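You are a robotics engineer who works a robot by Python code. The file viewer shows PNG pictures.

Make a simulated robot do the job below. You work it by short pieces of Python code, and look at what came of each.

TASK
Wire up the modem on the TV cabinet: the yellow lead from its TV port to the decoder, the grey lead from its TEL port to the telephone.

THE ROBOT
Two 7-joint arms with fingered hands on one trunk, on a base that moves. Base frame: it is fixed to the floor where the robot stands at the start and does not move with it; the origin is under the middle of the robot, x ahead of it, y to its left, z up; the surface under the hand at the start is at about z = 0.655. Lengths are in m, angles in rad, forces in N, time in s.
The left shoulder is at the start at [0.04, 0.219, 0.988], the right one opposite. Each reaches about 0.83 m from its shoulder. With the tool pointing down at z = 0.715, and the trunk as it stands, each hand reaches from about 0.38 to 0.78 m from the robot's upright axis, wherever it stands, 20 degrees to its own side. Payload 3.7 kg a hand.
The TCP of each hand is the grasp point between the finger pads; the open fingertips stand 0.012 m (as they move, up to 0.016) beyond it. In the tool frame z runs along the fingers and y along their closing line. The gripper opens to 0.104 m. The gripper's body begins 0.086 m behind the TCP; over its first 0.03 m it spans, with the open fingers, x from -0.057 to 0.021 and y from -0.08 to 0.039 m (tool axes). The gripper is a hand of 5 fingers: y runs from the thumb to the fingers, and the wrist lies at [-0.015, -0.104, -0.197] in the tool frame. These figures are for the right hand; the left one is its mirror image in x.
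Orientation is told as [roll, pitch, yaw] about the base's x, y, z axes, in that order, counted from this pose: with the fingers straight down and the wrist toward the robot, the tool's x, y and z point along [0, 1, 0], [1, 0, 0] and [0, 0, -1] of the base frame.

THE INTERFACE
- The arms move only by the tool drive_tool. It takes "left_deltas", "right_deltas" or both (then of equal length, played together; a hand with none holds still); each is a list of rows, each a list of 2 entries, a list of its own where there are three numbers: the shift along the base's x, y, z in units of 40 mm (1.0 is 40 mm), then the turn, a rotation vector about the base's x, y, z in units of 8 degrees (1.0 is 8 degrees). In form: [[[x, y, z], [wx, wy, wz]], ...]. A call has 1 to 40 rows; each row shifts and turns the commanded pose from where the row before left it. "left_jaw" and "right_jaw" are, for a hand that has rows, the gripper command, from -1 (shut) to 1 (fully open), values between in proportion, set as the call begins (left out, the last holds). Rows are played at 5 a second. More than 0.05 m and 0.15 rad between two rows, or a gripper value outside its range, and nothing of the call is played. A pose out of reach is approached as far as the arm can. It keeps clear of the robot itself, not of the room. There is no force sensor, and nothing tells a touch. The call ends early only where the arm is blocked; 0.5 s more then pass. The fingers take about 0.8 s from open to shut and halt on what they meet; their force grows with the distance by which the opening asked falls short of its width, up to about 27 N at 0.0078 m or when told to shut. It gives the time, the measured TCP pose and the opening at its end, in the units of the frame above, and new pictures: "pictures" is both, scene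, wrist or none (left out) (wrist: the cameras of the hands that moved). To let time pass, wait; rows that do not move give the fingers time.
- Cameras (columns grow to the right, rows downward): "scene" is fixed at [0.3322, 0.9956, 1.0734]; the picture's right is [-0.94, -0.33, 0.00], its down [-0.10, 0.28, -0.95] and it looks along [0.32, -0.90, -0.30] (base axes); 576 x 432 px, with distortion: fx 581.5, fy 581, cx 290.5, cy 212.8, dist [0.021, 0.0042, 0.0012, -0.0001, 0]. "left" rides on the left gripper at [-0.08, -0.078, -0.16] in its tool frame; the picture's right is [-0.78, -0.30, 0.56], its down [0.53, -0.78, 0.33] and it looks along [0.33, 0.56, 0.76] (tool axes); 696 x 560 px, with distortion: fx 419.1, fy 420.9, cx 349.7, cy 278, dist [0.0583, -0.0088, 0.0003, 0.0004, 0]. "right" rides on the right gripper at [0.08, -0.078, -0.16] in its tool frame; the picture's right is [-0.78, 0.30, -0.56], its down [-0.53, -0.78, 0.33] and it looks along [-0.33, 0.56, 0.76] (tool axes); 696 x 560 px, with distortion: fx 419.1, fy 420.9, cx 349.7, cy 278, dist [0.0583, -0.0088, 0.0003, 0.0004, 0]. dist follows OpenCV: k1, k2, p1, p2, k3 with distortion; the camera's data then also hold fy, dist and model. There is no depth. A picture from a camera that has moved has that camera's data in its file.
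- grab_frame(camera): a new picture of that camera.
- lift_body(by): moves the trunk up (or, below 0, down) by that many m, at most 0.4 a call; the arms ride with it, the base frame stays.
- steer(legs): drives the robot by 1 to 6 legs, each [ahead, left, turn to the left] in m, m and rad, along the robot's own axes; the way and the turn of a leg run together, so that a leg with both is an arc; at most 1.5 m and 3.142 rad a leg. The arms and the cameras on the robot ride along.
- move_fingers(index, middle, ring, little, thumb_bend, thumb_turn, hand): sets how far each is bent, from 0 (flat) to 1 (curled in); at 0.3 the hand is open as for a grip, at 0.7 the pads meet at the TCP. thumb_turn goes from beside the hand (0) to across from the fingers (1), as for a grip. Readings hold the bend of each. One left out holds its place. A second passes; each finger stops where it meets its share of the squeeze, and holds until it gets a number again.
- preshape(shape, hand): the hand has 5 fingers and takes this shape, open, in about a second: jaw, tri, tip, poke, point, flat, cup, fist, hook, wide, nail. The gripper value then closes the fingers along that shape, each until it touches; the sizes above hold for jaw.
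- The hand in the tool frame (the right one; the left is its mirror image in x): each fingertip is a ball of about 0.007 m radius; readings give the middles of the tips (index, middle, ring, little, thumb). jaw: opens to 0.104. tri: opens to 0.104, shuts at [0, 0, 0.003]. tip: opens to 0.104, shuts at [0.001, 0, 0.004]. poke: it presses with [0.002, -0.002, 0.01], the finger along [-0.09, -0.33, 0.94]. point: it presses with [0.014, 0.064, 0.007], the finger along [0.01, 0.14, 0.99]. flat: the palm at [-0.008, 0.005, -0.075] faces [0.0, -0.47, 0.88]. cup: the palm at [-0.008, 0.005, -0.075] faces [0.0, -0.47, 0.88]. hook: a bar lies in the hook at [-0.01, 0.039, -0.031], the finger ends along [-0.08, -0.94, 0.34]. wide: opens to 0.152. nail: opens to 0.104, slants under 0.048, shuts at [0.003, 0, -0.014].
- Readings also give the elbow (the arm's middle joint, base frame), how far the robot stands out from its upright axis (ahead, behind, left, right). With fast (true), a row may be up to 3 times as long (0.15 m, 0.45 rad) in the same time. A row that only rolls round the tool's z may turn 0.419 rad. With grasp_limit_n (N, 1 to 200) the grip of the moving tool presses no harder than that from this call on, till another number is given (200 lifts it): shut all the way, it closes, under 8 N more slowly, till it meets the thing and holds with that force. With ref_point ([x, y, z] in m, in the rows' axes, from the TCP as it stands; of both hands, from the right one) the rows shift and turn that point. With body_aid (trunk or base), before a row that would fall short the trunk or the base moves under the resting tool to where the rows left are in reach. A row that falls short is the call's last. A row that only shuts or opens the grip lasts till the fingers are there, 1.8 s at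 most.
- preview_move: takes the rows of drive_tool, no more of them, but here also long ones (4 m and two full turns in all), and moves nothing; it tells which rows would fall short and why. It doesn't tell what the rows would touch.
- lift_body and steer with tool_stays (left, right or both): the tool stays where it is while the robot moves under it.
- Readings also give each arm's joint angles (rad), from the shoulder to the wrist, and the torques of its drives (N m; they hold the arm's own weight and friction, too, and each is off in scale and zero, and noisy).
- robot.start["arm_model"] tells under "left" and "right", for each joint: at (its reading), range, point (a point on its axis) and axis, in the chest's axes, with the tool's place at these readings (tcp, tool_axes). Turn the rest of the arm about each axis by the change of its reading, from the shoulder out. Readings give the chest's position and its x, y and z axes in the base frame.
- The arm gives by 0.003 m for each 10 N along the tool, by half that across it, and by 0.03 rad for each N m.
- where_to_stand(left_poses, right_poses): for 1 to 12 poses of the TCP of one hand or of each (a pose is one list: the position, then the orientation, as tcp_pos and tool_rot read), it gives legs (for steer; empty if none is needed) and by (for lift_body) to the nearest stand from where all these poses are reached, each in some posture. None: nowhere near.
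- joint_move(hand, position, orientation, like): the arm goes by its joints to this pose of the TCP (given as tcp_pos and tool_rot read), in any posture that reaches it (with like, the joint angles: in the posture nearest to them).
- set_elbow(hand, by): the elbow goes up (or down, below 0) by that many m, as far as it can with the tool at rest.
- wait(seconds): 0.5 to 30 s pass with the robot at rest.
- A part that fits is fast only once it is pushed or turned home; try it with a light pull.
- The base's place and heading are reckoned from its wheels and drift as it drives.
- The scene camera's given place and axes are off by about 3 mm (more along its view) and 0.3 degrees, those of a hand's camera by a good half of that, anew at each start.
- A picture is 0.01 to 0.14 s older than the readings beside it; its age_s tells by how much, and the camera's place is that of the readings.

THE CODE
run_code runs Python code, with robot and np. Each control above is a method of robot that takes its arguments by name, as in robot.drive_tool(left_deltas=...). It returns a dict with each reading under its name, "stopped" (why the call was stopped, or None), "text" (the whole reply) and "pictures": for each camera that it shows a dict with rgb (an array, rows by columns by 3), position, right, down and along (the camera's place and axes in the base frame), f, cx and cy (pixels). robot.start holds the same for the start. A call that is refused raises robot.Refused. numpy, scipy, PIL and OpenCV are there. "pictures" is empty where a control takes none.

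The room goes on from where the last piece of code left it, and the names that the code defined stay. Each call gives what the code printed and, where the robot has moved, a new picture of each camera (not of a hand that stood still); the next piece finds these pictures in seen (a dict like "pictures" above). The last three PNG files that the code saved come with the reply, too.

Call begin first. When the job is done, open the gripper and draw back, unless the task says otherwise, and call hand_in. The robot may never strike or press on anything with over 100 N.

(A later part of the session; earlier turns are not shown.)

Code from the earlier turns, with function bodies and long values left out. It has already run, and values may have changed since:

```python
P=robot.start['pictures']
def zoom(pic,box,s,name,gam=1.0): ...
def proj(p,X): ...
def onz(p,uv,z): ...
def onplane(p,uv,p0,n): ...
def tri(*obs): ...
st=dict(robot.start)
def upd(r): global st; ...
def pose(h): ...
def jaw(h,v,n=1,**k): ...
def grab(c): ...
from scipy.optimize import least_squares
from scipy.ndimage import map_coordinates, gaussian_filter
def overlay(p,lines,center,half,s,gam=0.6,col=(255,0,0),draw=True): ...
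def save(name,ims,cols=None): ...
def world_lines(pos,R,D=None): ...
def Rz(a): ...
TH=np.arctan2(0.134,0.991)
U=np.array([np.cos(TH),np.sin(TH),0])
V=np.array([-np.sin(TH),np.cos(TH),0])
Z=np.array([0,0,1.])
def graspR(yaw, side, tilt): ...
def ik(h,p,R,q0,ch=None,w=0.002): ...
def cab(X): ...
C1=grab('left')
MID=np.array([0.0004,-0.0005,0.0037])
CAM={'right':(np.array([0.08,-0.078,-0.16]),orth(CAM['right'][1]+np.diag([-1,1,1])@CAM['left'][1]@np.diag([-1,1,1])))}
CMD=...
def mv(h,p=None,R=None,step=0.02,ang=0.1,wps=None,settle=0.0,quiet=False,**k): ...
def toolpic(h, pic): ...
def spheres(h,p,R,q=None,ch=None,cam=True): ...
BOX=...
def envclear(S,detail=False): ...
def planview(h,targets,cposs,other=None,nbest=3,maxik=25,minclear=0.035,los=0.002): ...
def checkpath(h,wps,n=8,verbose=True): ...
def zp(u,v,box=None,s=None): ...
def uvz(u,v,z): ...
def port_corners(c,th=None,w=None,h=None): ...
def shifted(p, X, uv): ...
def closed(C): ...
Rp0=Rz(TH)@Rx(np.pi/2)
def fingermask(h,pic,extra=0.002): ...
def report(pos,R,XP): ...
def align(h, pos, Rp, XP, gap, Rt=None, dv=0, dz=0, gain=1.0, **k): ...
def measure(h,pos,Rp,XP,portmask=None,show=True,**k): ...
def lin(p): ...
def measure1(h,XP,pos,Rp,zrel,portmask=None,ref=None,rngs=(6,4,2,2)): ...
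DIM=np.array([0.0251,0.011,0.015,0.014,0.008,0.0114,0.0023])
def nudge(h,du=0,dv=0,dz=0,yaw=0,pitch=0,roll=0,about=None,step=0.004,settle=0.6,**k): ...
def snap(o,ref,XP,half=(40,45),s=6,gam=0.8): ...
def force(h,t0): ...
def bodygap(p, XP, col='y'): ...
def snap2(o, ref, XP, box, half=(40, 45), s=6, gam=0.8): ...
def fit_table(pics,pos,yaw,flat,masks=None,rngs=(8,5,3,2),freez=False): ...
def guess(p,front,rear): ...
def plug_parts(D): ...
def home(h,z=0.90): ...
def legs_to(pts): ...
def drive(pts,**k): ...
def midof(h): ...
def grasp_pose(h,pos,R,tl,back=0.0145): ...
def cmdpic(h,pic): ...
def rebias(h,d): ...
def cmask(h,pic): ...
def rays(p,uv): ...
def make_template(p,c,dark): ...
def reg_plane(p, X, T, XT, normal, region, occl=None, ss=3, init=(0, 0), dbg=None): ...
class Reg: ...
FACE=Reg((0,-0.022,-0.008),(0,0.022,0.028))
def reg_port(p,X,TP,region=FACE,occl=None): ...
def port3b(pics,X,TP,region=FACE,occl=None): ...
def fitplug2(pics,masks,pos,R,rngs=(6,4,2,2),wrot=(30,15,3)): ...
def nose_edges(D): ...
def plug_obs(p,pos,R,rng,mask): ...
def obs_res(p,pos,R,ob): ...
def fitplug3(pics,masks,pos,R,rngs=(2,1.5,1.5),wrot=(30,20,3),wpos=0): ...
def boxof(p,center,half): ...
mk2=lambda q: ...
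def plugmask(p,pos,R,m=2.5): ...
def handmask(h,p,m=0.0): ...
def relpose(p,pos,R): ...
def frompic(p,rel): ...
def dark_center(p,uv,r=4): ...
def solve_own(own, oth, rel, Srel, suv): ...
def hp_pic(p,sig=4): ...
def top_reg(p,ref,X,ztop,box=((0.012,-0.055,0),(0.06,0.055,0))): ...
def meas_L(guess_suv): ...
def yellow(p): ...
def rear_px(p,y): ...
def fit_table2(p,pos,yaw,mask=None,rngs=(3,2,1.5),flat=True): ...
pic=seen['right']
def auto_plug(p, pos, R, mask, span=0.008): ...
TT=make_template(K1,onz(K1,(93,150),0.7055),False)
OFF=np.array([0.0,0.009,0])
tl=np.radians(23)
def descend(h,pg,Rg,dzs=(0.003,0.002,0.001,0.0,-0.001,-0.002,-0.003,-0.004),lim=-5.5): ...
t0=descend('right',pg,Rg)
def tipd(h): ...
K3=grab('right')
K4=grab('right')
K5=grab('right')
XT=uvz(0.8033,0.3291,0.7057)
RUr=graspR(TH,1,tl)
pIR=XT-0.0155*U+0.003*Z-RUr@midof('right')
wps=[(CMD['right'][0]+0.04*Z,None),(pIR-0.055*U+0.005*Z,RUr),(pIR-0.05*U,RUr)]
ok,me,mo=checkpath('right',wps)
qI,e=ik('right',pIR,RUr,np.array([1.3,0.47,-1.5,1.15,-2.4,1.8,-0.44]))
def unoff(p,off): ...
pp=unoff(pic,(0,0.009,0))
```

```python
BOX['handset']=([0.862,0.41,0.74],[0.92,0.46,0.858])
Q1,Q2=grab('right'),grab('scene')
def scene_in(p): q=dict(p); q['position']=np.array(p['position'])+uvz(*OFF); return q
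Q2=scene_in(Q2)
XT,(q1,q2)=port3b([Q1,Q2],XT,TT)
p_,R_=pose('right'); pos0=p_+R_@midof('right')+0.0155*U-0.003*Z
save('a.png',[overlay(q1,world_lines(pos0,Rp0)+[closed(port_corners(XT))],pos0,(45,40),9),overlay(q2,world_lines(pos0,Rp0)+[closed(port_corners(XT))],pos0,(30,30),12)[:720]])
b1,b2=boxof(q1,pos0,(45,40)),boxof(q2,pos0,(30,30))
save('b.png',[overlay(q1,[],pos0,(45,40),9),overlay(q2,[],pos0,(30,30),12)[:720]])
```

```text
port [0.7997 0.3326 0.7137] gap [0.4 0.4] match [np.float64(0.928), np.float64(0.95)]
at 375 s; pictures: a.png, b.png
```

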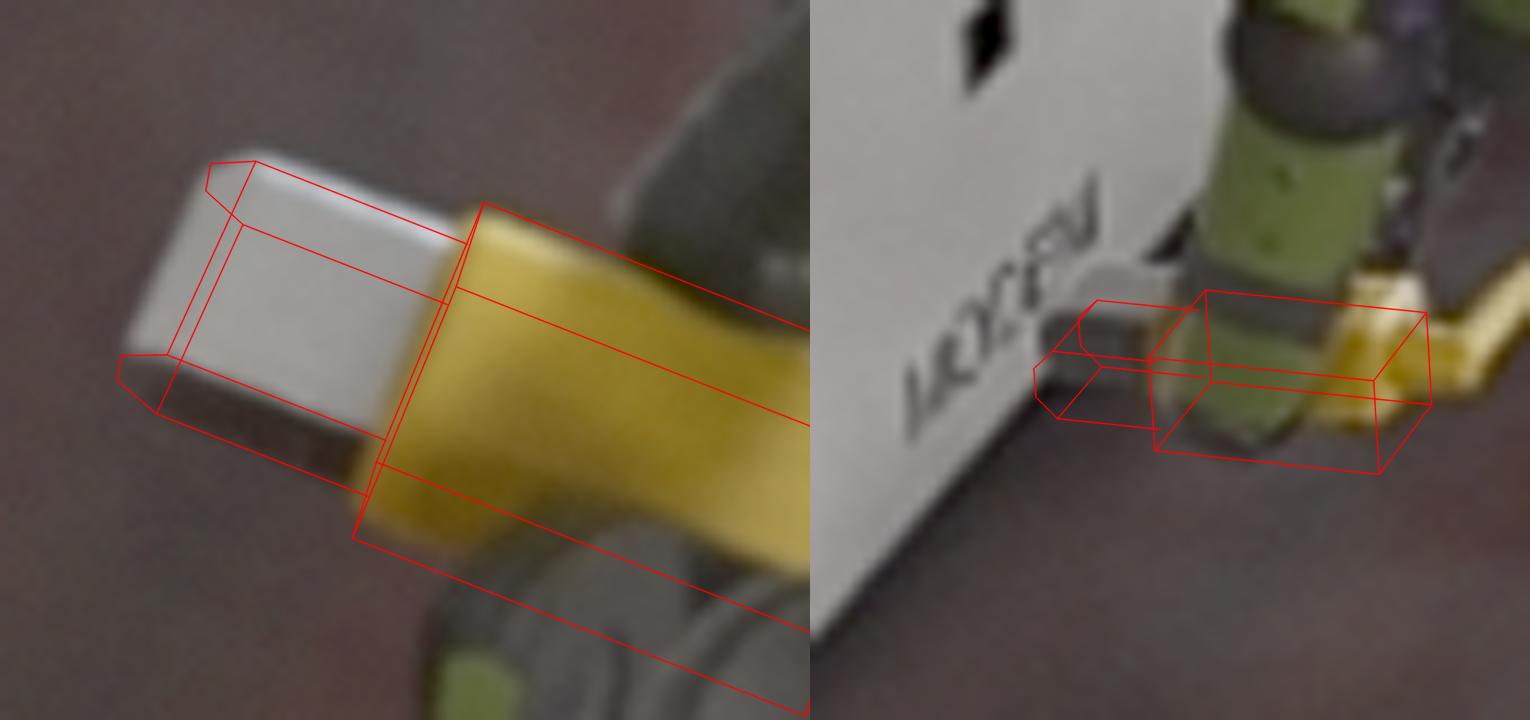

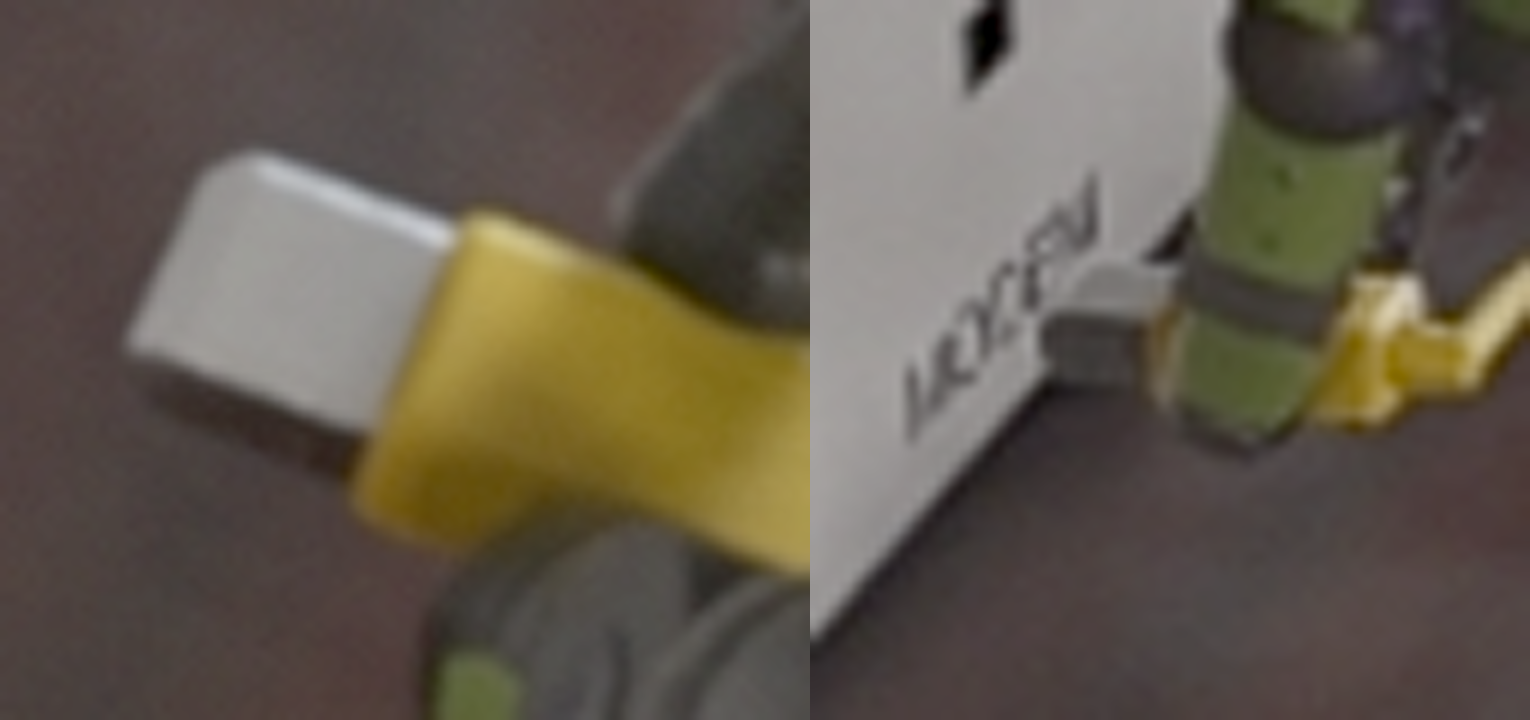

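```python
XT=uvz(0.8033,0.3291,0.7057)
def pin(p,X,TP,region=FACE,occl=None):
    for it in range(2):
        uv,m=reg_port(p,X,TP,region,occl); p=shifted(p,X,uv)
    print('match',round(m,3)); return p
q1=pin(q1,XT,TT); q2=pin(shifted(Q2,XT,proj(q2,uvz(0.7997,0.3326,0.7137))[0]),XT,TT)
near,e1=tri((q1,zp(163,355,b1,9)),(q2,zp(1062-810,316,b2,12))); far,e2=tri((q1,zp(252,152,b1,9)),(q2,zp(1105-810,265,b2,12)))
print(cab(near-XT),cab(far-XT),e1,e2)
pos0=(far+near)/2-Rp0@[DIM[3]-DIM[6],DIM[4]/2,0]
th_=zp(1255-810,350,b2,12); mks=lambda q:abs((q[0]-th_[0])+0.25*(q[1]-th_[1]))<8
mk1=lambda q:(q[0]>304 and q[1]>360) or q[0]>325
pos,Rp=fitplug3([q1,q2],[mk1,mks],pos0,Rp0,wrot=(40,15,3)); report(pos,Rp,XT)
save('a.png',[overlay(q1,world_lines(pos,Rp),pos,(45,40),9),overlay(q2,world_lines(pos,Rp),pos,(30,30),12)[:720]])
```

```text
match 0.953
match 0.953
[-0.0382  0.0057  0.0026] [-0.0379 -0.0065  0.0023] [0.0004 0.0004] [0.0003 0.0003]
n [75, 16] med 0.19
tip-port mm (u,v,z) [-35.81   0.62  -0.03] roll,pitch,yaw deg [-1.  -0.4  0.7]
at 375 s; pictures: a.png
```

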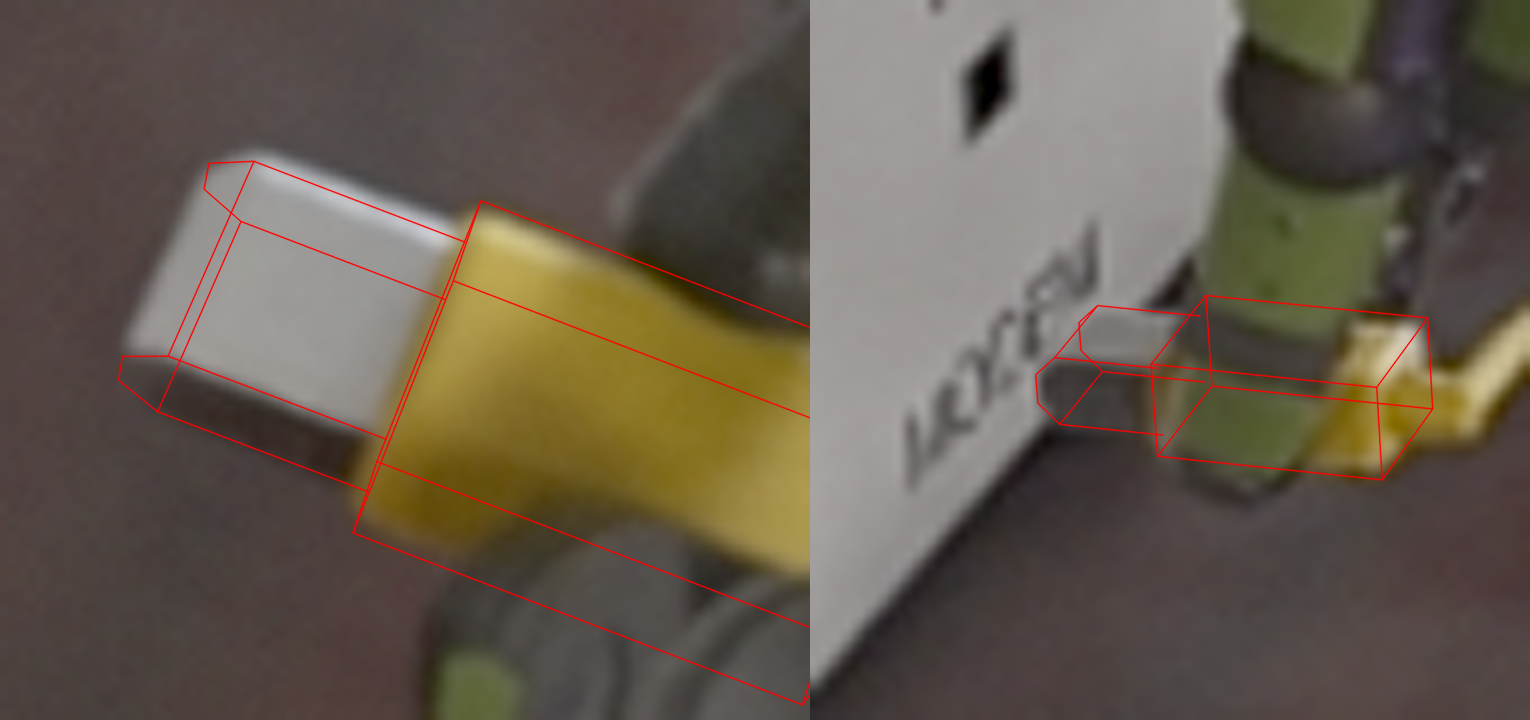

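```python
pos=pos+uvz(0,-0.5,-0.5)*1e-3; Rp=Rp0.copy()
class Track:
    def __init__(s,h,own,othname,oth,X,pos,Rp,ztop,topbox,handbox,stillbox,nosebox,TP):
        s.__dict__.update(locals()); s.rel=relpose(own,pos,Rp); s.S=None
        c=np.array([(handbox[0]+handbox[2])/2,(handbox[1]+handbox[3])/2]); s.c=c; sg=1 if h=='right' else -1
        s.S=onplane(oth,c,pos+sg*0.02*V,V); s.Srel=relpose(own,s.S,np.eye(3))
    def ncc(s,a,b,box,init,r=3):
        from scipy.optimize import minimize
        x0,y0,x1,y1=box; ys,xs=np.mgrid[y0:y1,x0:x1]; A=lin(a)[y0:y1,x0:x1]; A=(A-A.mean()).ravel(); A/=np.linalg.norm(A); B=lin(b)
        def cost(d):
            v=np.stack([map_coordinates(B[...,k],[ys+d[1],xs+d[0]],order=1,mode='nearest') for k in range(3)],-1).ravel(); v=v-v.mean(); return 1-v@A/np.linalg.norm(v)
        best=min((cost(np.array(init)+[i,j]),i,j) for i in range(-r,r+1) for j in range(-r,r+1)); s0=np.array(init,float)+best[1:]
        o=minimize(cost,s0,method='Nelder-Mead',options=dict(initial_simplex=[s0,s0+[.5,0],s0+[0,.5]],xatol=0.01)); return o.x,1-o.fun
    def meas(s,face=False,inhand=True):
        own=grab(s.h); oth=dict(grab(s.othname)); oth.update({k:s.oth[k] for k in('position','right','down','along')})
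        d,m=s.ncc(s.oth,oth,s.stillbox,(0,0),2); oth=shifted(oth,s.X,proj(s.oth,s.X)[0]+d)
        q=top_reg(own,s.own,s.X,s.ztop,s.topbox); anchor=s.X+uvz((s.topbox[0][0]+s.topbox[1][0])/2,(s.topbox[0][1]+s.topbox[1][1])/2,s.ztop)
        if face:
            pq,Rq=frompic(q,s.rel); uv,mm=reg_port(q,s.X,s.TP,FACE,plugmask(q,pq,Rq,5)); q2=shifted(q,s.X,uv); print('face-top mm',(cab(q2['position']-q['position'])*1000).round(2),round(mm,2))
            if face=='use': q=q2; anchor=s.X
        S=frompic(q,s.Srel)[0]; dd,m2=s.ncc(s.oth,oth,s.handbox,proj(oth,S)[0]-s.c,4)
        ax=anchor-q['position']; ax/=np.linalg.norm(ax)
        t=least_squares(lambda t:proj(oth,S+t[0]*ax)[0]-s.c-dd,[0.],x_scale=0.001); q=dict(q); q['position']=q['position']+t.x[0]*ax
        pq,Rq=frompic(q,s.rel); dn=np.zeros(2)
        if inhand:
            dn,m3=s.ncc(s.own,own,s.nosebox,(0,0),3); tip=pq+Rq[:,0]*0.006; pq=pq+onz(q,proj(q,tip)[0]+dn,tip[2])-tip
        print('still',d.round(1),'hand match',round(m2,2),'slide',round(t.x[0]*1000,1),'res',t.fun.round(1),'in-hand px',dn.round(1),end=' | '); report(pq,Rq,s.X)
        s.last=(q,oth,pq,Rq); return cab(pq+Rq[:,0]*DIM[3]-s.X)*1000
    def ims(s,sc=5,model=None):
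        q,oth,pq,Rq=s.last; ln=world_lines(*(model or (pq,Rq)))+[closed(port_corners(s.X))]; k=2 if s.othname=='scene' else 1
        return [overlay(q,ln,s.X-0.012*U,(44,40),sc,0.6),overlay(oth,ln,s.X-0.015*U,(44//k,40//k),sc*k,0.6)]
c=np.round(th_).astype(int)
TR=Track('right',q1,'scene',q2,XT,pos,Rp,0.043,((0.01,-0.12,0),(0.07,0.03,0)),(c[0]-7,c[1]-16,c[0]+12,c[1]+6),(60,265,125,300),(275,325,312,362),TT)
nudge('right',22,0,0.6); e=TR.meas(face=True); save('a.png',TR.ims(8))
```

```text
right at [0.7575 0.3303 0.712 ] lag mm(u,v,z) [-0.5  1.7 -0.5] rot [-0.1  0.1  0.3] q [ 1.28  0.5  -1.58  1.27 -2.35  1.82 -0.3 ] w 0.0068
top match 0.902
face-top mm [ 0.1   0.07 -0.01] 0.91
still [0. 0.] hand match 0.92 slide -0.1 res [-1.2 -0.2] in-hand px [-0.2  3.6] | tip-port mm (u,v,z) [-14.73   2.61  -1.31] roll,pitch,yaw deg [-0.  -0.   0.1]
at 377 s; pictures: scene, right, a.png
```

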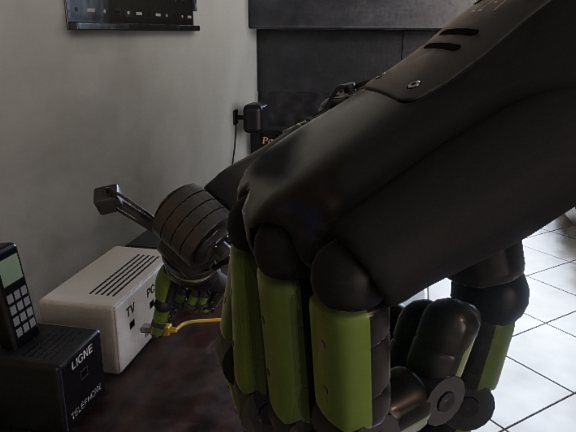

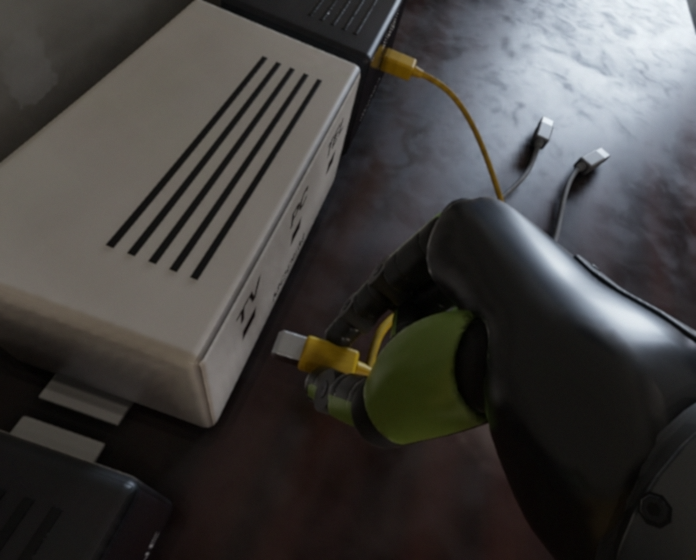

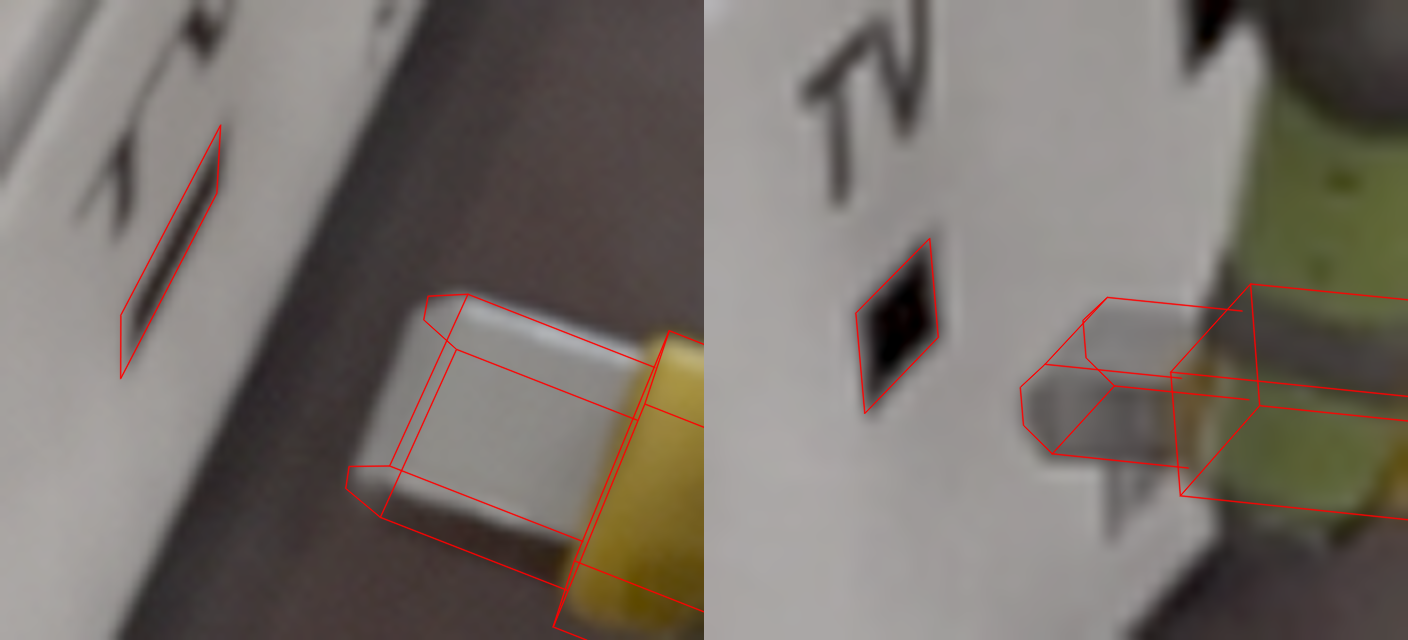

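```python
def refit(TR,yaw0=0.0,show=True):
    q,oth,pq,Rq=TR.last; tip=pq+0.008*Rq[:,0]; Rq=Rz(yaw0)@Rq; pq=tip-0.008*Rq[:,0]
    sg=1 if TR.h=='right' else -1; c=proj(oth,pq+uvz(-0.0155,sg*0.016,0.003))[0]
    if TR.othname=='scene': mo=lambda x:abs((x[0]-c[0])+0.25*(x[1]-c[1]))<8
    else: mo=handmask(TR.h,oth,0.002)
    mk=(lambda x:(x[0]>304 and x[1]>360) or x[0]>325) if TR.h=='right' else (lambda x:(x[0]<394 and x[1]>362) or x[0]<374)
    pos,Rp=fitplug3([q,oth],[mk,mo],pq,Rq,wrot=(60,25,2),wpos=(0,0,1500)); report(pos,Rp,TR.X); TR.last=(q,oth,pos,Rp); return pos,Rp
pos,Rp=refit(TR,0.07); save('a.png',TR.ims(8)); print(tipd('right'))
```

```text
n [72, 15] med 0.18
tip-port mm (u,v,z) [-14.79   3.52  -1.32] roll,pitch,yaw deg [-2.4 -0.7  4.6]
(np.float64(25.1), array([0.0013, 0.0108, 0.0043]), array([ 0.0012, -0.0143,  0.0037]))
at 377 s; pictures: a.png
```

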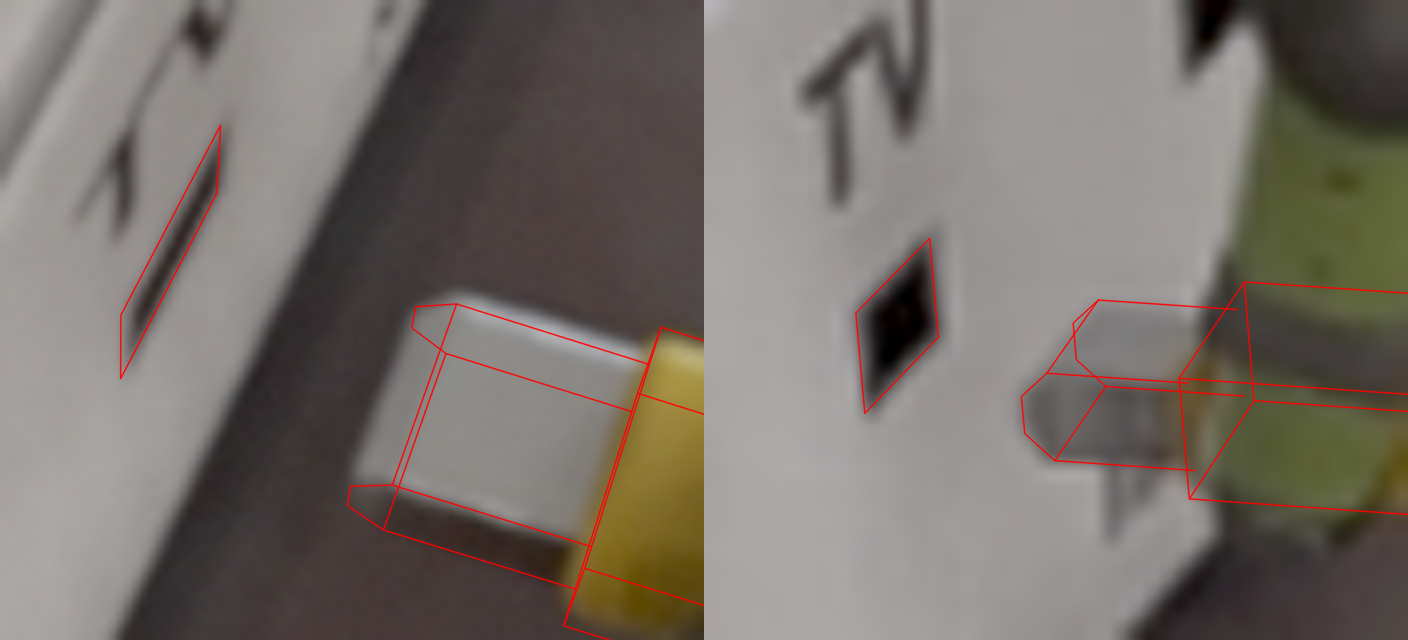

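```python
def rebase(TR,dv=0):
    q,oth,pq,Rq=TR.last; TR.rel_own=q; TR.rel=relpose(q,pq+dv*1e-3*V,Rq); TR.noseref=q
_old=Track.meas
def meas2(s,face=False):
    e=_old(s,face,inhand=False); q,oth,pq,Rq=s.last
    dn,m3=s.ncc(getattr(s,'noseref',s.own),q,s.nosebox,(0,0),3); print('   in-hand px',dn.round(1),round(m3,2)); return e,dn
Track.meas2=meas2
rebase(TR,-0.3); TR.nosebox=(290,330,318,364)
nudge('right',9.5,-3.2,1.3,yaw=-3.5,about=pos+Rp[:,0]*DIM[3]); e,dn=TR.meas2(); save('a.png',TR.ims(8))
```

```text
right at [0.7668 0.3284 0.7148] lag mm(u,v,z) [-0.6  1.1  1. ] rot [-0.1 -0.1 -0.1] q [ 1.29  0.47 -1.57  1.18 -2.34  1.83 -0.3 ] w 0.0079
top match 0.897
still [0. 0.] hand match 0.89 slide 1.7 res [-1.6  0.1] in-hand px [0. 0.] | tip-port mm (u,v,z) [-4.72 -2.38 -0.67] roll,pitch,yaw deg [-2.5 -0.7  0.8]
   in-hand px [ 0.3 -0.4] 0.99
at 378 s; pictures: scene, right, a.png
```

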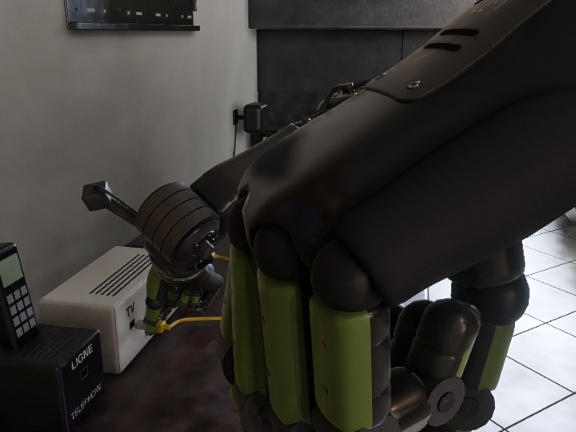

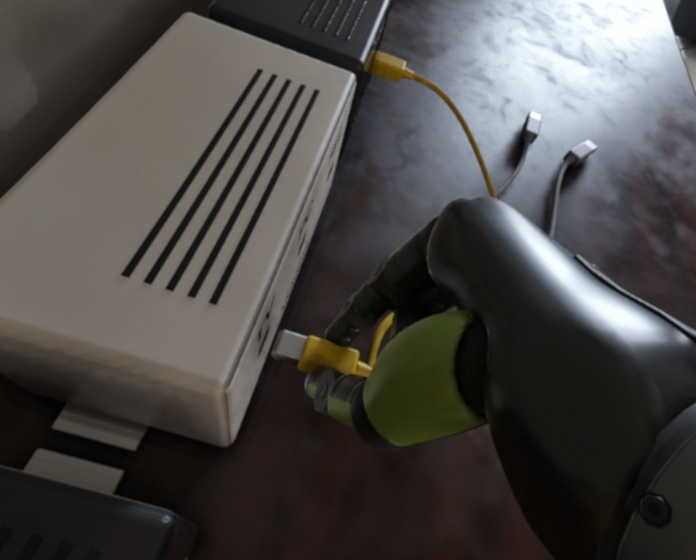

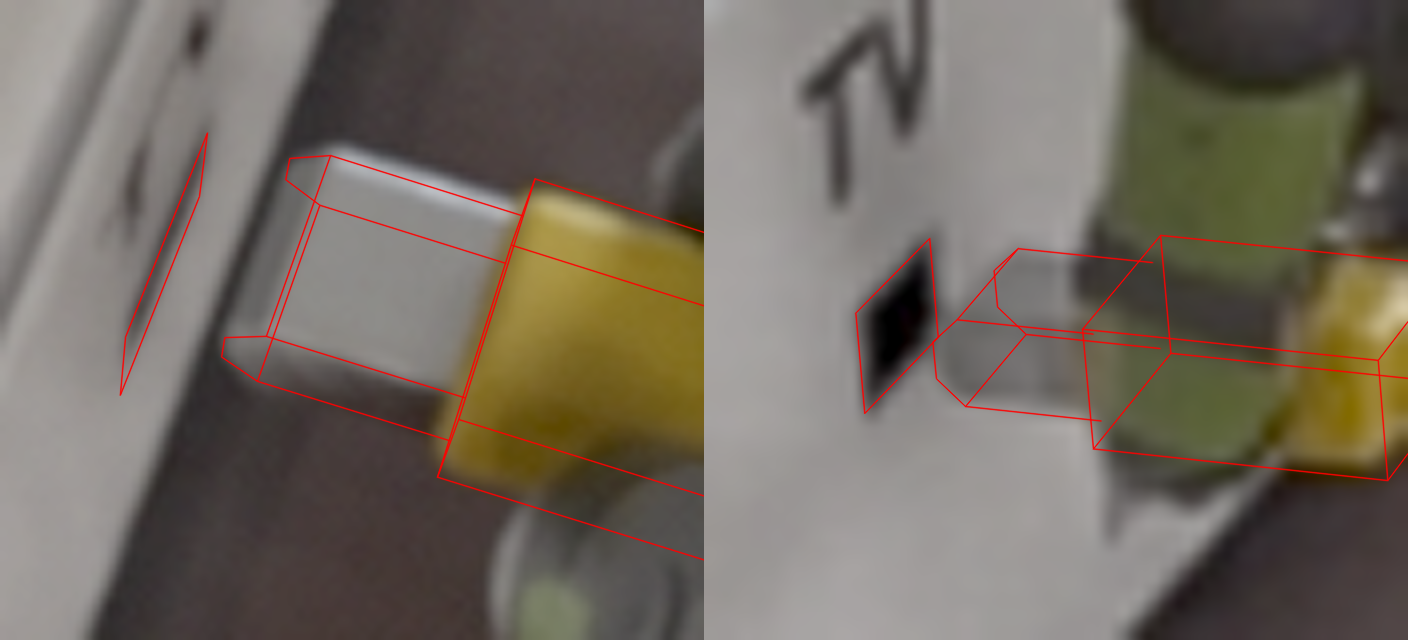

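```python
pos,Rp=refit(TR)
t0=np.array(st['right_joint torques'])
nudge('right',2.3,2.0,0); e,dn=TR.meas2(); ims=TR.ims(8); pos,Rp=refit(TR); save('a.png',ims+TR.ims(8),2)
```

```text
n [82, 15] med 0.3
tip-port mm (u,v,z) [-4.69 -2.4  -0.06] roll,pitch,yaw deg [-2.8 -0.1 -0.6]
right at [0.7696 0.3283 0.7142] lag mm(u,v,z) [-0.1 -1.   0.4] rot [-0.1 -0.1 -0.1] q [ 1.29  0.46 -1.57  1.16 -2.34  1.82 -0.31] w 0.008
top match 0.898
still [0. 0.] hand match 0.86 slide 1.2 res [-0.9  0.1] in-hand px [0. 0.] | tip-port mm (u,v,z) [-2.34 -0.3  -0.16] roll,pitch,yaw deg [-2.6 -0.8  0.9]
   in-hand px [ 1.1 -3.5] 0.95
n [68, 13] med 0.27
tip-port mm (u,v,z) [-2.14 -1.3   0.79] roll,pitch,yaw deg [-3.  -0.6 -1. ]
at 380 s; pictures: scene, a.png
```

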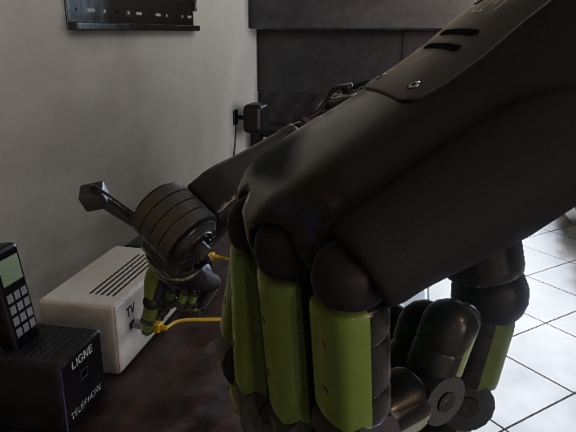

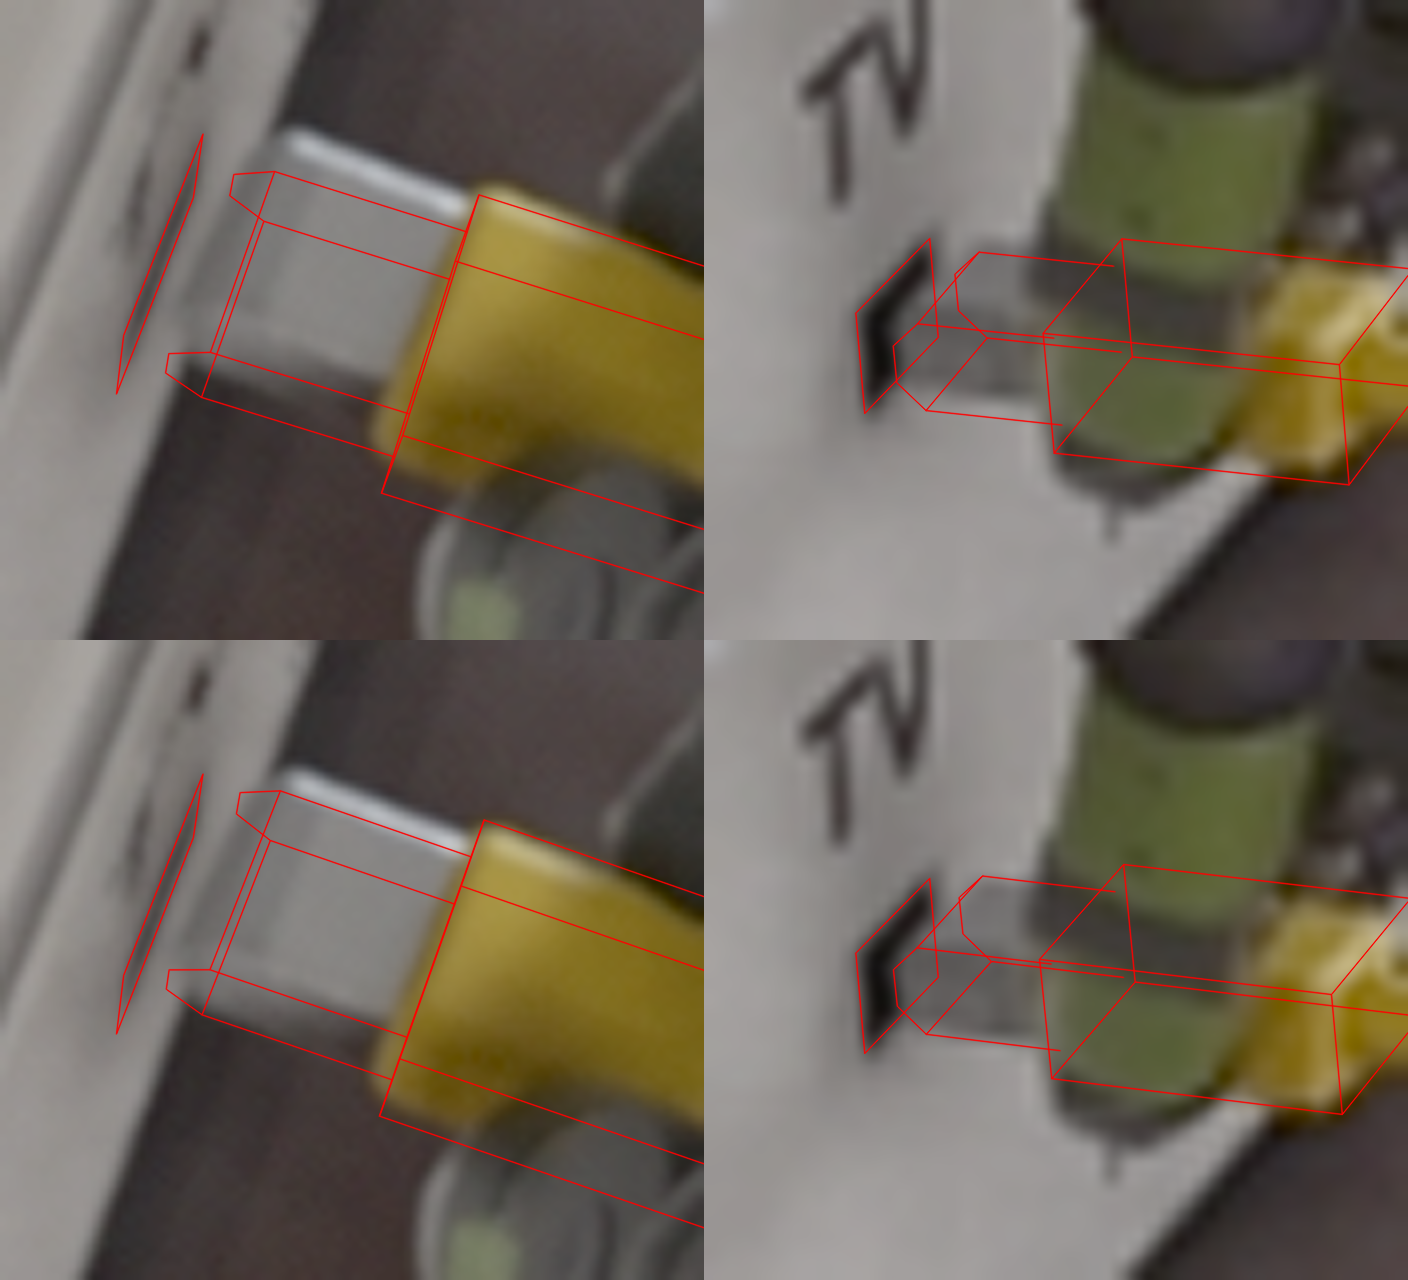

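```python
for i in range(10):
    upd(robot.wait(seconds=0.5)); pic_=grab('right'); dn,m=TR.ncc(TR.noseref,pic_,TR.nosebox,(0,-2),3); print(st['time_s'],dn.round(1),tipd('right'))
```

```text
380.7 [ 1.1 -3.5] (np.float64(24.7), array([0.0013, 0.0108, 0.0043]), array([ 0.0021, -0.0139,  0.0031]))
381.2 [ 1.2 -3.5] (np.float64(24.7), array([0.0013, 0.0108, 0.0043]), array([ 0.0021, -0.0139,  0.0031]))
381.7 [ 1.2 -3.5] (np.float64(24.7), array([0.0013, 0.0108, 0.0043]), array([ 0.0021, -0.0139,  0.0031]))
382.2 [ 1.1 -3.5] (np.float64(24.7), array([0.0013, 0.0108, 0.0043]), array([ 0.0021, -0.0139,  0.0031]))
382.8 [ 1.3 -1.6] (np.float64(23.2), array([0.0013, 0.0108, 0.0043]), array([ 0.0012, -0.0124,  0.0038]))
383.3 [ 1.2 -1.7] (np.float64(23.2), array([0.0013, 0.0108, 0.0043]), array([ 0.0012, -0.0124,  0.0038]))
383.8 [ 1.2 -1.7] (np.float64(23.2), array([0.0013, 0.0108, 0.0043]), array([ 0.0012, -0.0124,  0.0038]))
384.3 [ 1.2 -1.7] (np.float64(23.2), array([0.0013, 0.0108, 0.0043]), array([ 0.0012, -0.0124,  0.0038]))
384.8 [ 1.2 -1.7] (np.float64(23.2), array([0.0013, 0.0108, 0.0043]), array([ 0.0012, -0.0124,  0.0038]))
385.3 [ 1.2 -1.7] (np.float64(23.2), array([0.0013, 0.0108, 0.0043]), array([ 0.0012, -0.0124,  0.0038]))
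at 385 s; pictures: scene
```

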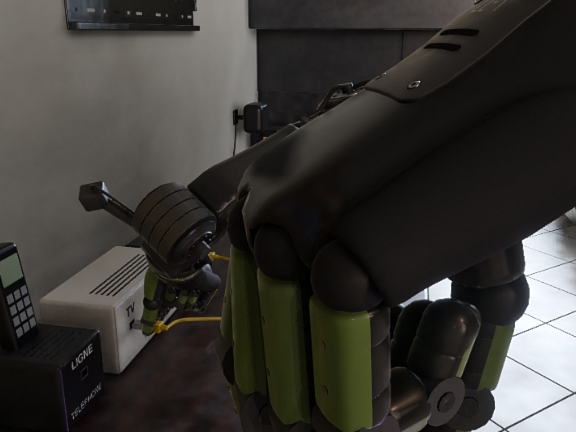

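```python
def nose_v(q,pq,Rq):
    # places of the nose's two long top edges, across the plug, near the tip
    ys=np.arange(-0.009,0.009,0.0001); prof=0
    for x in np.linspace(0.003,0.009,7):
        uv=proj(q,pq+x*U+0.004*Z+np.outer(ys,V)); prof=prof+map_coordinates(lin(q).mean(2),[uv[:,1],uv[:,0]],order=1)
    g=np.gradient(gaussian_filter(prof,2)); a=ys[np.argmax(np.where(ys<-0.003,g,-9))]; b=ys[np.argmin(np.where(ys>0.003,g,9))]; return a*1000,b*1000
e,dn=TR.meas2(); q,oth,pq,Rq=TR.last; pq=XT+uvz(e[0]-14,0,0.5)*1e-3
a,b=nose_v(q,pq,Rp0); vv=(a+b)/2; print('edges',a,b,'centre',vv,'width',b-a)
if 10.5<b-a<13 and abs(vv)<3:
    nudge('right',0.3,-vv,-0.3,settle=0,quiet=True); nudge('right',3.5,0,0); e,dn=TR.meas2(); print(force('right',t0))
    q,oth,pq,Rq=TR.last; print(nose_v(q,XT+uvz(e[0]-15,0,0.3)*1e-3,Rp0))
save('a.png',TR.ims(8))
```

```text
top match 0.898
still [0. 0.] hand match 0.86 slide 1.7 res [-1.2  0.2] in-hand px [0. 0.] | tip-port mm (u,v,z) [-2.16 -0.55 -0.53] roll,pitch,yaw deg [-2.6 -0.8  0.9]
   in-hand px [ 1.2 -1.7] 0.98
edges -7.30000000000001 5.099999999999915 centre -1.1000000000000472 width 12.399999999999924
right at [0.7728 0.331  0.7132] lag mm(u,v,z) [-0.7  0.6 -0.3] rot [-0.1 -0.1 -0.1] q [ 1.29  0.44 -1.57  1.13 -2.34  1.81 -0.32] w 0.0079
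top match 0.901
still [0. 0.] hand match 0.87 slide 0.1 res [-1.   0.2] in-hand px [0. 0.] | tip-port mm (u,v,z) [1.74 2.   0.06] roll,pitch,yaw deg [-2.5 -0.8  0.8]
   in-hand px [ 1.6 -3.7] 0.9
[0.2 0.1 0.2]
(np.float64(-6.300000000000016), np.float64(8.499999999999895))
at 387 s; pictures: scene, right, a.png
```

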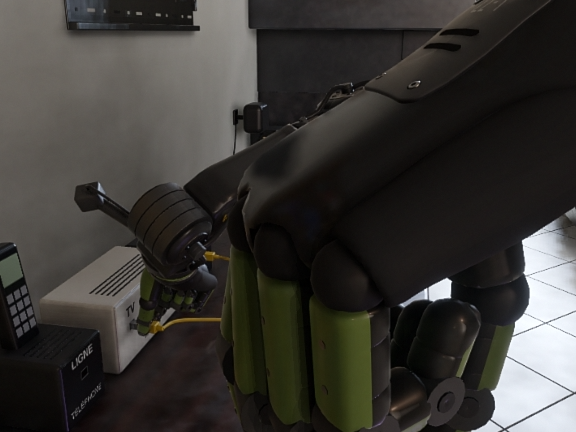

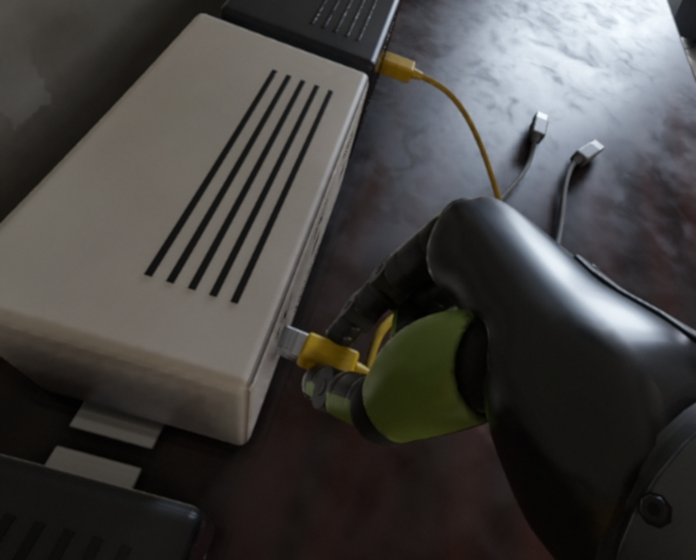

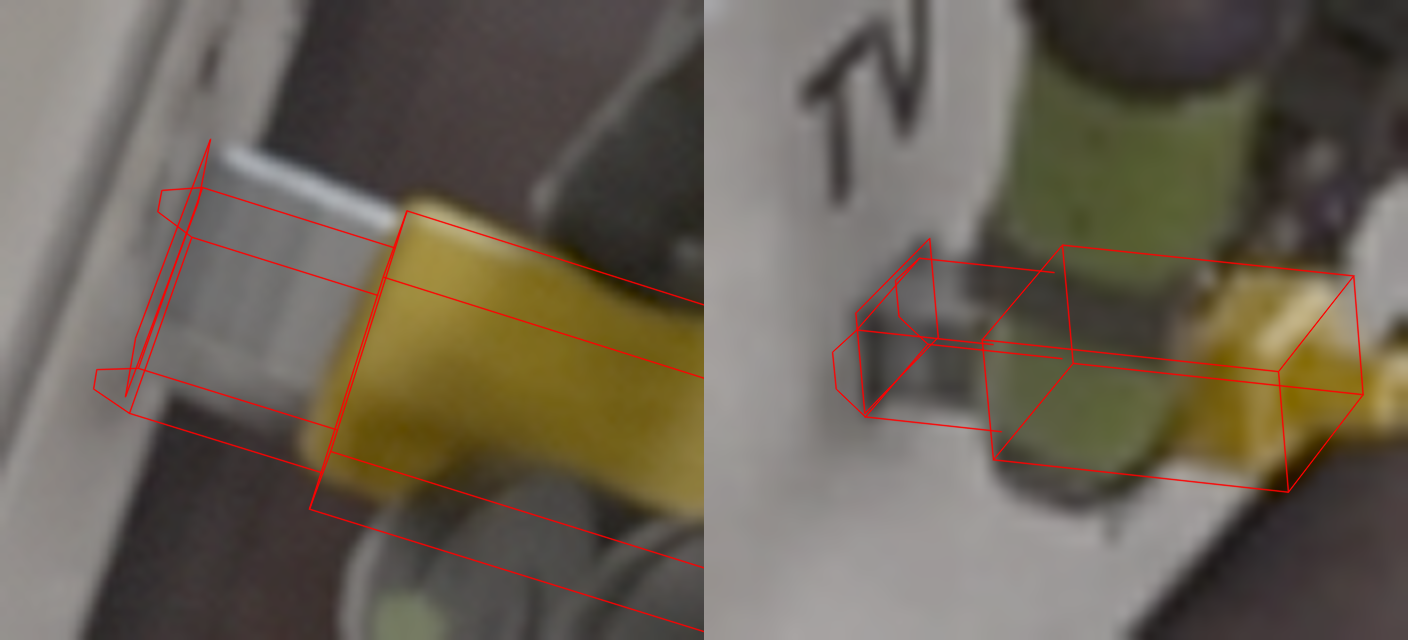

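```python
def push(TR,steps,flim,sc=4):
    ims=[]; h=TR.h
    for du,dv,dz in steps:
        nudge(h,du,dv,dz,quiet=True); e=_old(TR,False,inhand=False); F=force(h,t0); print('      F',F,tipd(h))
        ims.append(np.vstack(TR.ims(sc,(TR.X,Rp0))))
        if abs(F).max()>flim: break
    save('a.png',ims)
push(TR,[(2,-1.2,0),(2,0,0),(2,0,0),(2,0,0)],6)
```

```text
top match 0.899
still [0. 0.] hand match 0.86 slide 0.3 res [-1.4  0.3] in-hand px [0. 0.] | tip-port mm (u,v,z) [ 3.38  0.57 -0.47] roll,pitch,yaw deg [-2.5 -0.8  0.9]
      F [ 1.7 -0.2  0.3] (np.float64(24.0), array([0.0013, 0.0108, 0.0043]), array([ 0.0009, -0.0132,  0.0041]))
top match 0.898
still [0. 0.] hand match 0.83 slide 0.2 res [-1.7  0.4] in-hand px [0. 0.] | tip-port mm (u,v,z) [ 4.9   0.14 -0.19] roll,pitch,yaw deg [-2.5 -0.8  0.8]
      F [1.6 0.4 0.6] (np.float64(23.9), array([0.0013, 0.0108, 0.0043]), array([ 0.0004, -0.013 ,  0.0025]))
top match 0.894
still [0. 0.] hand match 0.83 slide 1.7 res [-1.8  0.5] in-hand px [0. 0.] | tip-port mm (u,v,z) [ 6.26  0.47 -0.3 ] roll,pitch,yaw deg [-2.6 -0.7  0.8]
      F [3.3 0.7 0.3] (np.float64(23.7), array([0.0013, 0.0108, 0.0043]), array([ 0.0013, -0.0128,  0.0027]))
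top match 0.9
still [0. 0.] hand match 0.82 slide 0.8 res [-1.8  0.6] in-hand px [0. 0.] | tip-port mm (u,v,z) [ 8.73  0.54 -0.24] roll,pitch,yaw deg [-2.4 -0.6  0.8]
      F [4.1 0.6 0.5] (np.float64(22.9), array([0.0013, 0.0108, 0.0043]), array([ 0.0008, -0.0121,  0.0036]))
at 392 s; pictures: scene, right, a.png
```

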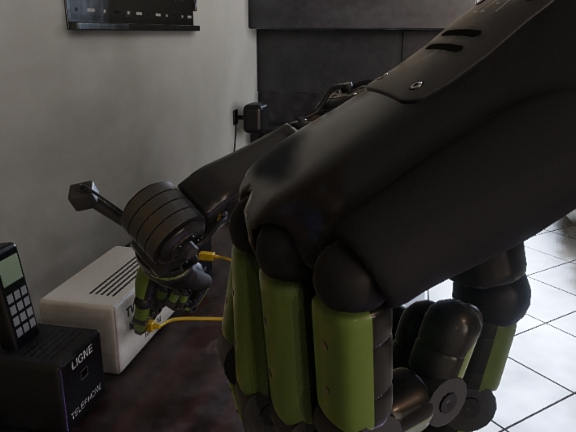

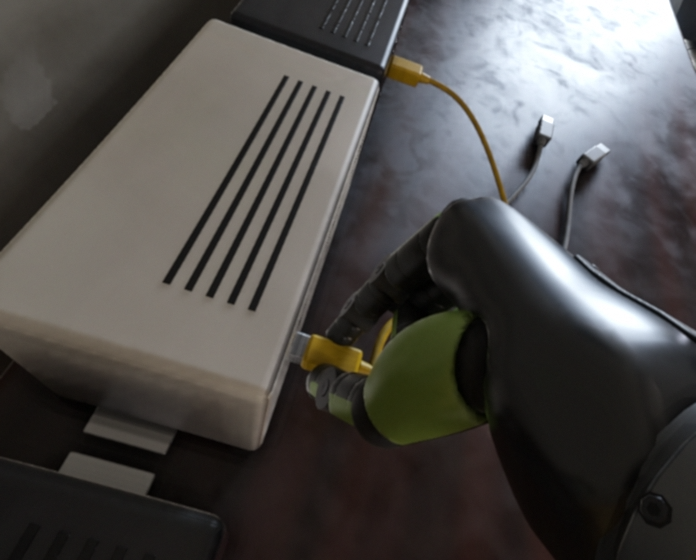

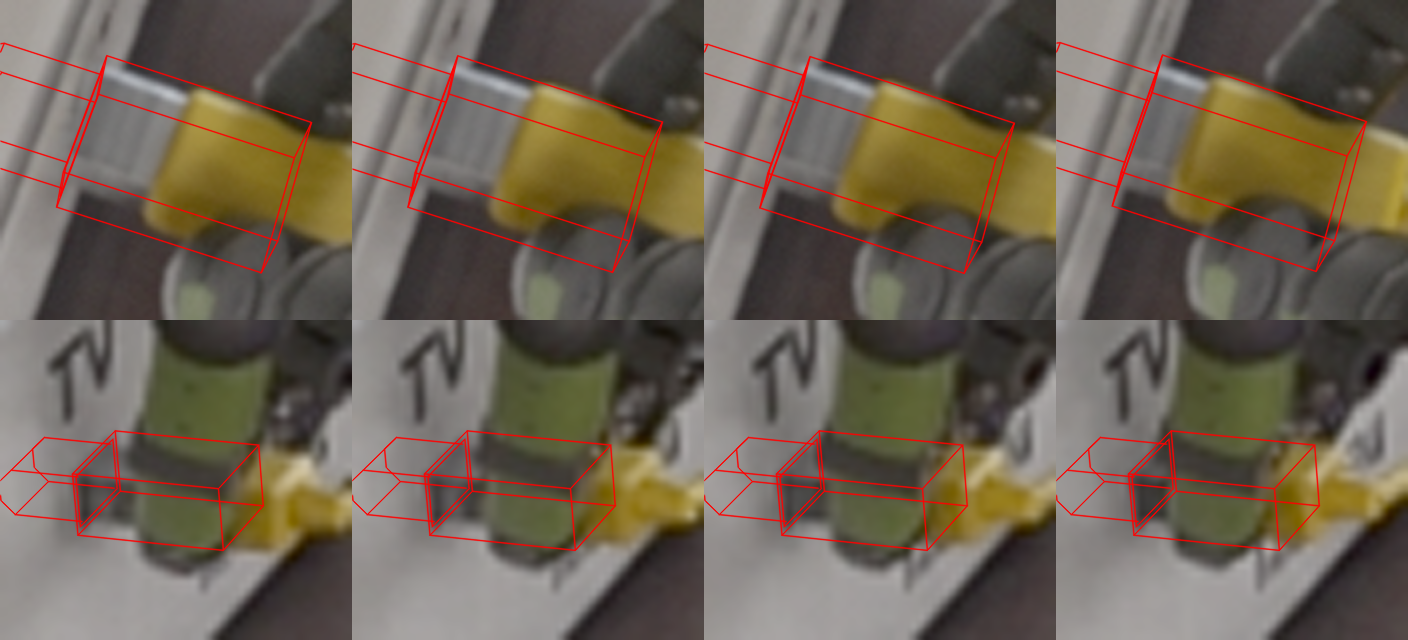

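```python
push(TR,[(2,0,0)]*5,11)
```

```text
top match 0.896
still [0. 0.] hand match 0.79 slide 1.2 res [-2.1  0.7] in-hand px [0. 0.] | tip-port mm (u,v,z) [ 9.59  0.28 -1.49] roll,pitch,yaw deg [-2.5 -0.6  0.9]
      F [5.4 0.7 0.2] (np.float64(22.9), array([0.0013, 0.0108, 0.0043]), array([ 0.0008, -0.0121,  0.0036]))
top match 0.899
still [0. 0.] hand match 0.78 slide 1.7 res [-2.8  1.1] in-hand px [0. 0.] | tip-port mm (u,v,z) [10.79  0.16 -1.49] roll,pitch,yaw deg [-2.6 -0.5  0.8]
      F [ 7.4  0.1 -0.1] (np.float64(23.1), array([0.0013, 0.0108, 0.0043]), array([ 0.0014, -0.0123,  0.0032]))
top match 0.898
still [0. 0.] hand match 0.78 slide 1.2 res [-1.9  0.7] in-hand px [0. 0.] | tip-port mm (u,v,z) [11.69  0.89 -0.7 ] roll,pitch,yaw deg [-2.5 -0.5  0.8]
      F [9.1 0.4 0.2] (np.float64(23.1), array([0.0013, 0.0108, 0.0043]), array([ 0.0014, -0.0123,  0.0032]))
top match 0.896
still [0. 0.] hand match 0.81 slide -0.7 res [-1.2  0.5] in-hand px [0. 0.] | tip-port mm (u,v,z) [14.29  1.52  0.14] roll,pitch,yaw deg [-2.5 -0.5  0.8]
      F [7.3 0.4 0.8] (np.float64(23.1), array([0.0013, 0.0108, 0.0043]), array([ 0.0014, -0.0123,  0.0032]))
top match 0.898
still [0. 0.] hand match 0.77 slide 0.1 res [-1.7  0.8] in-hand px [0. 0.] | tip-port mm (u,v,z) [15.21  0.95 -0.52] roll,pitch,yaw deg [-2.7 -0.4  0.8]
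      F [9.4 0.6 0.7] (np.float64(23.1), array([0.0013, 0.0108, 0.0043]), array([ 0.0014, -0.0123,  0.0032]))
at 397 s; pictures: scene, right, a.png
```

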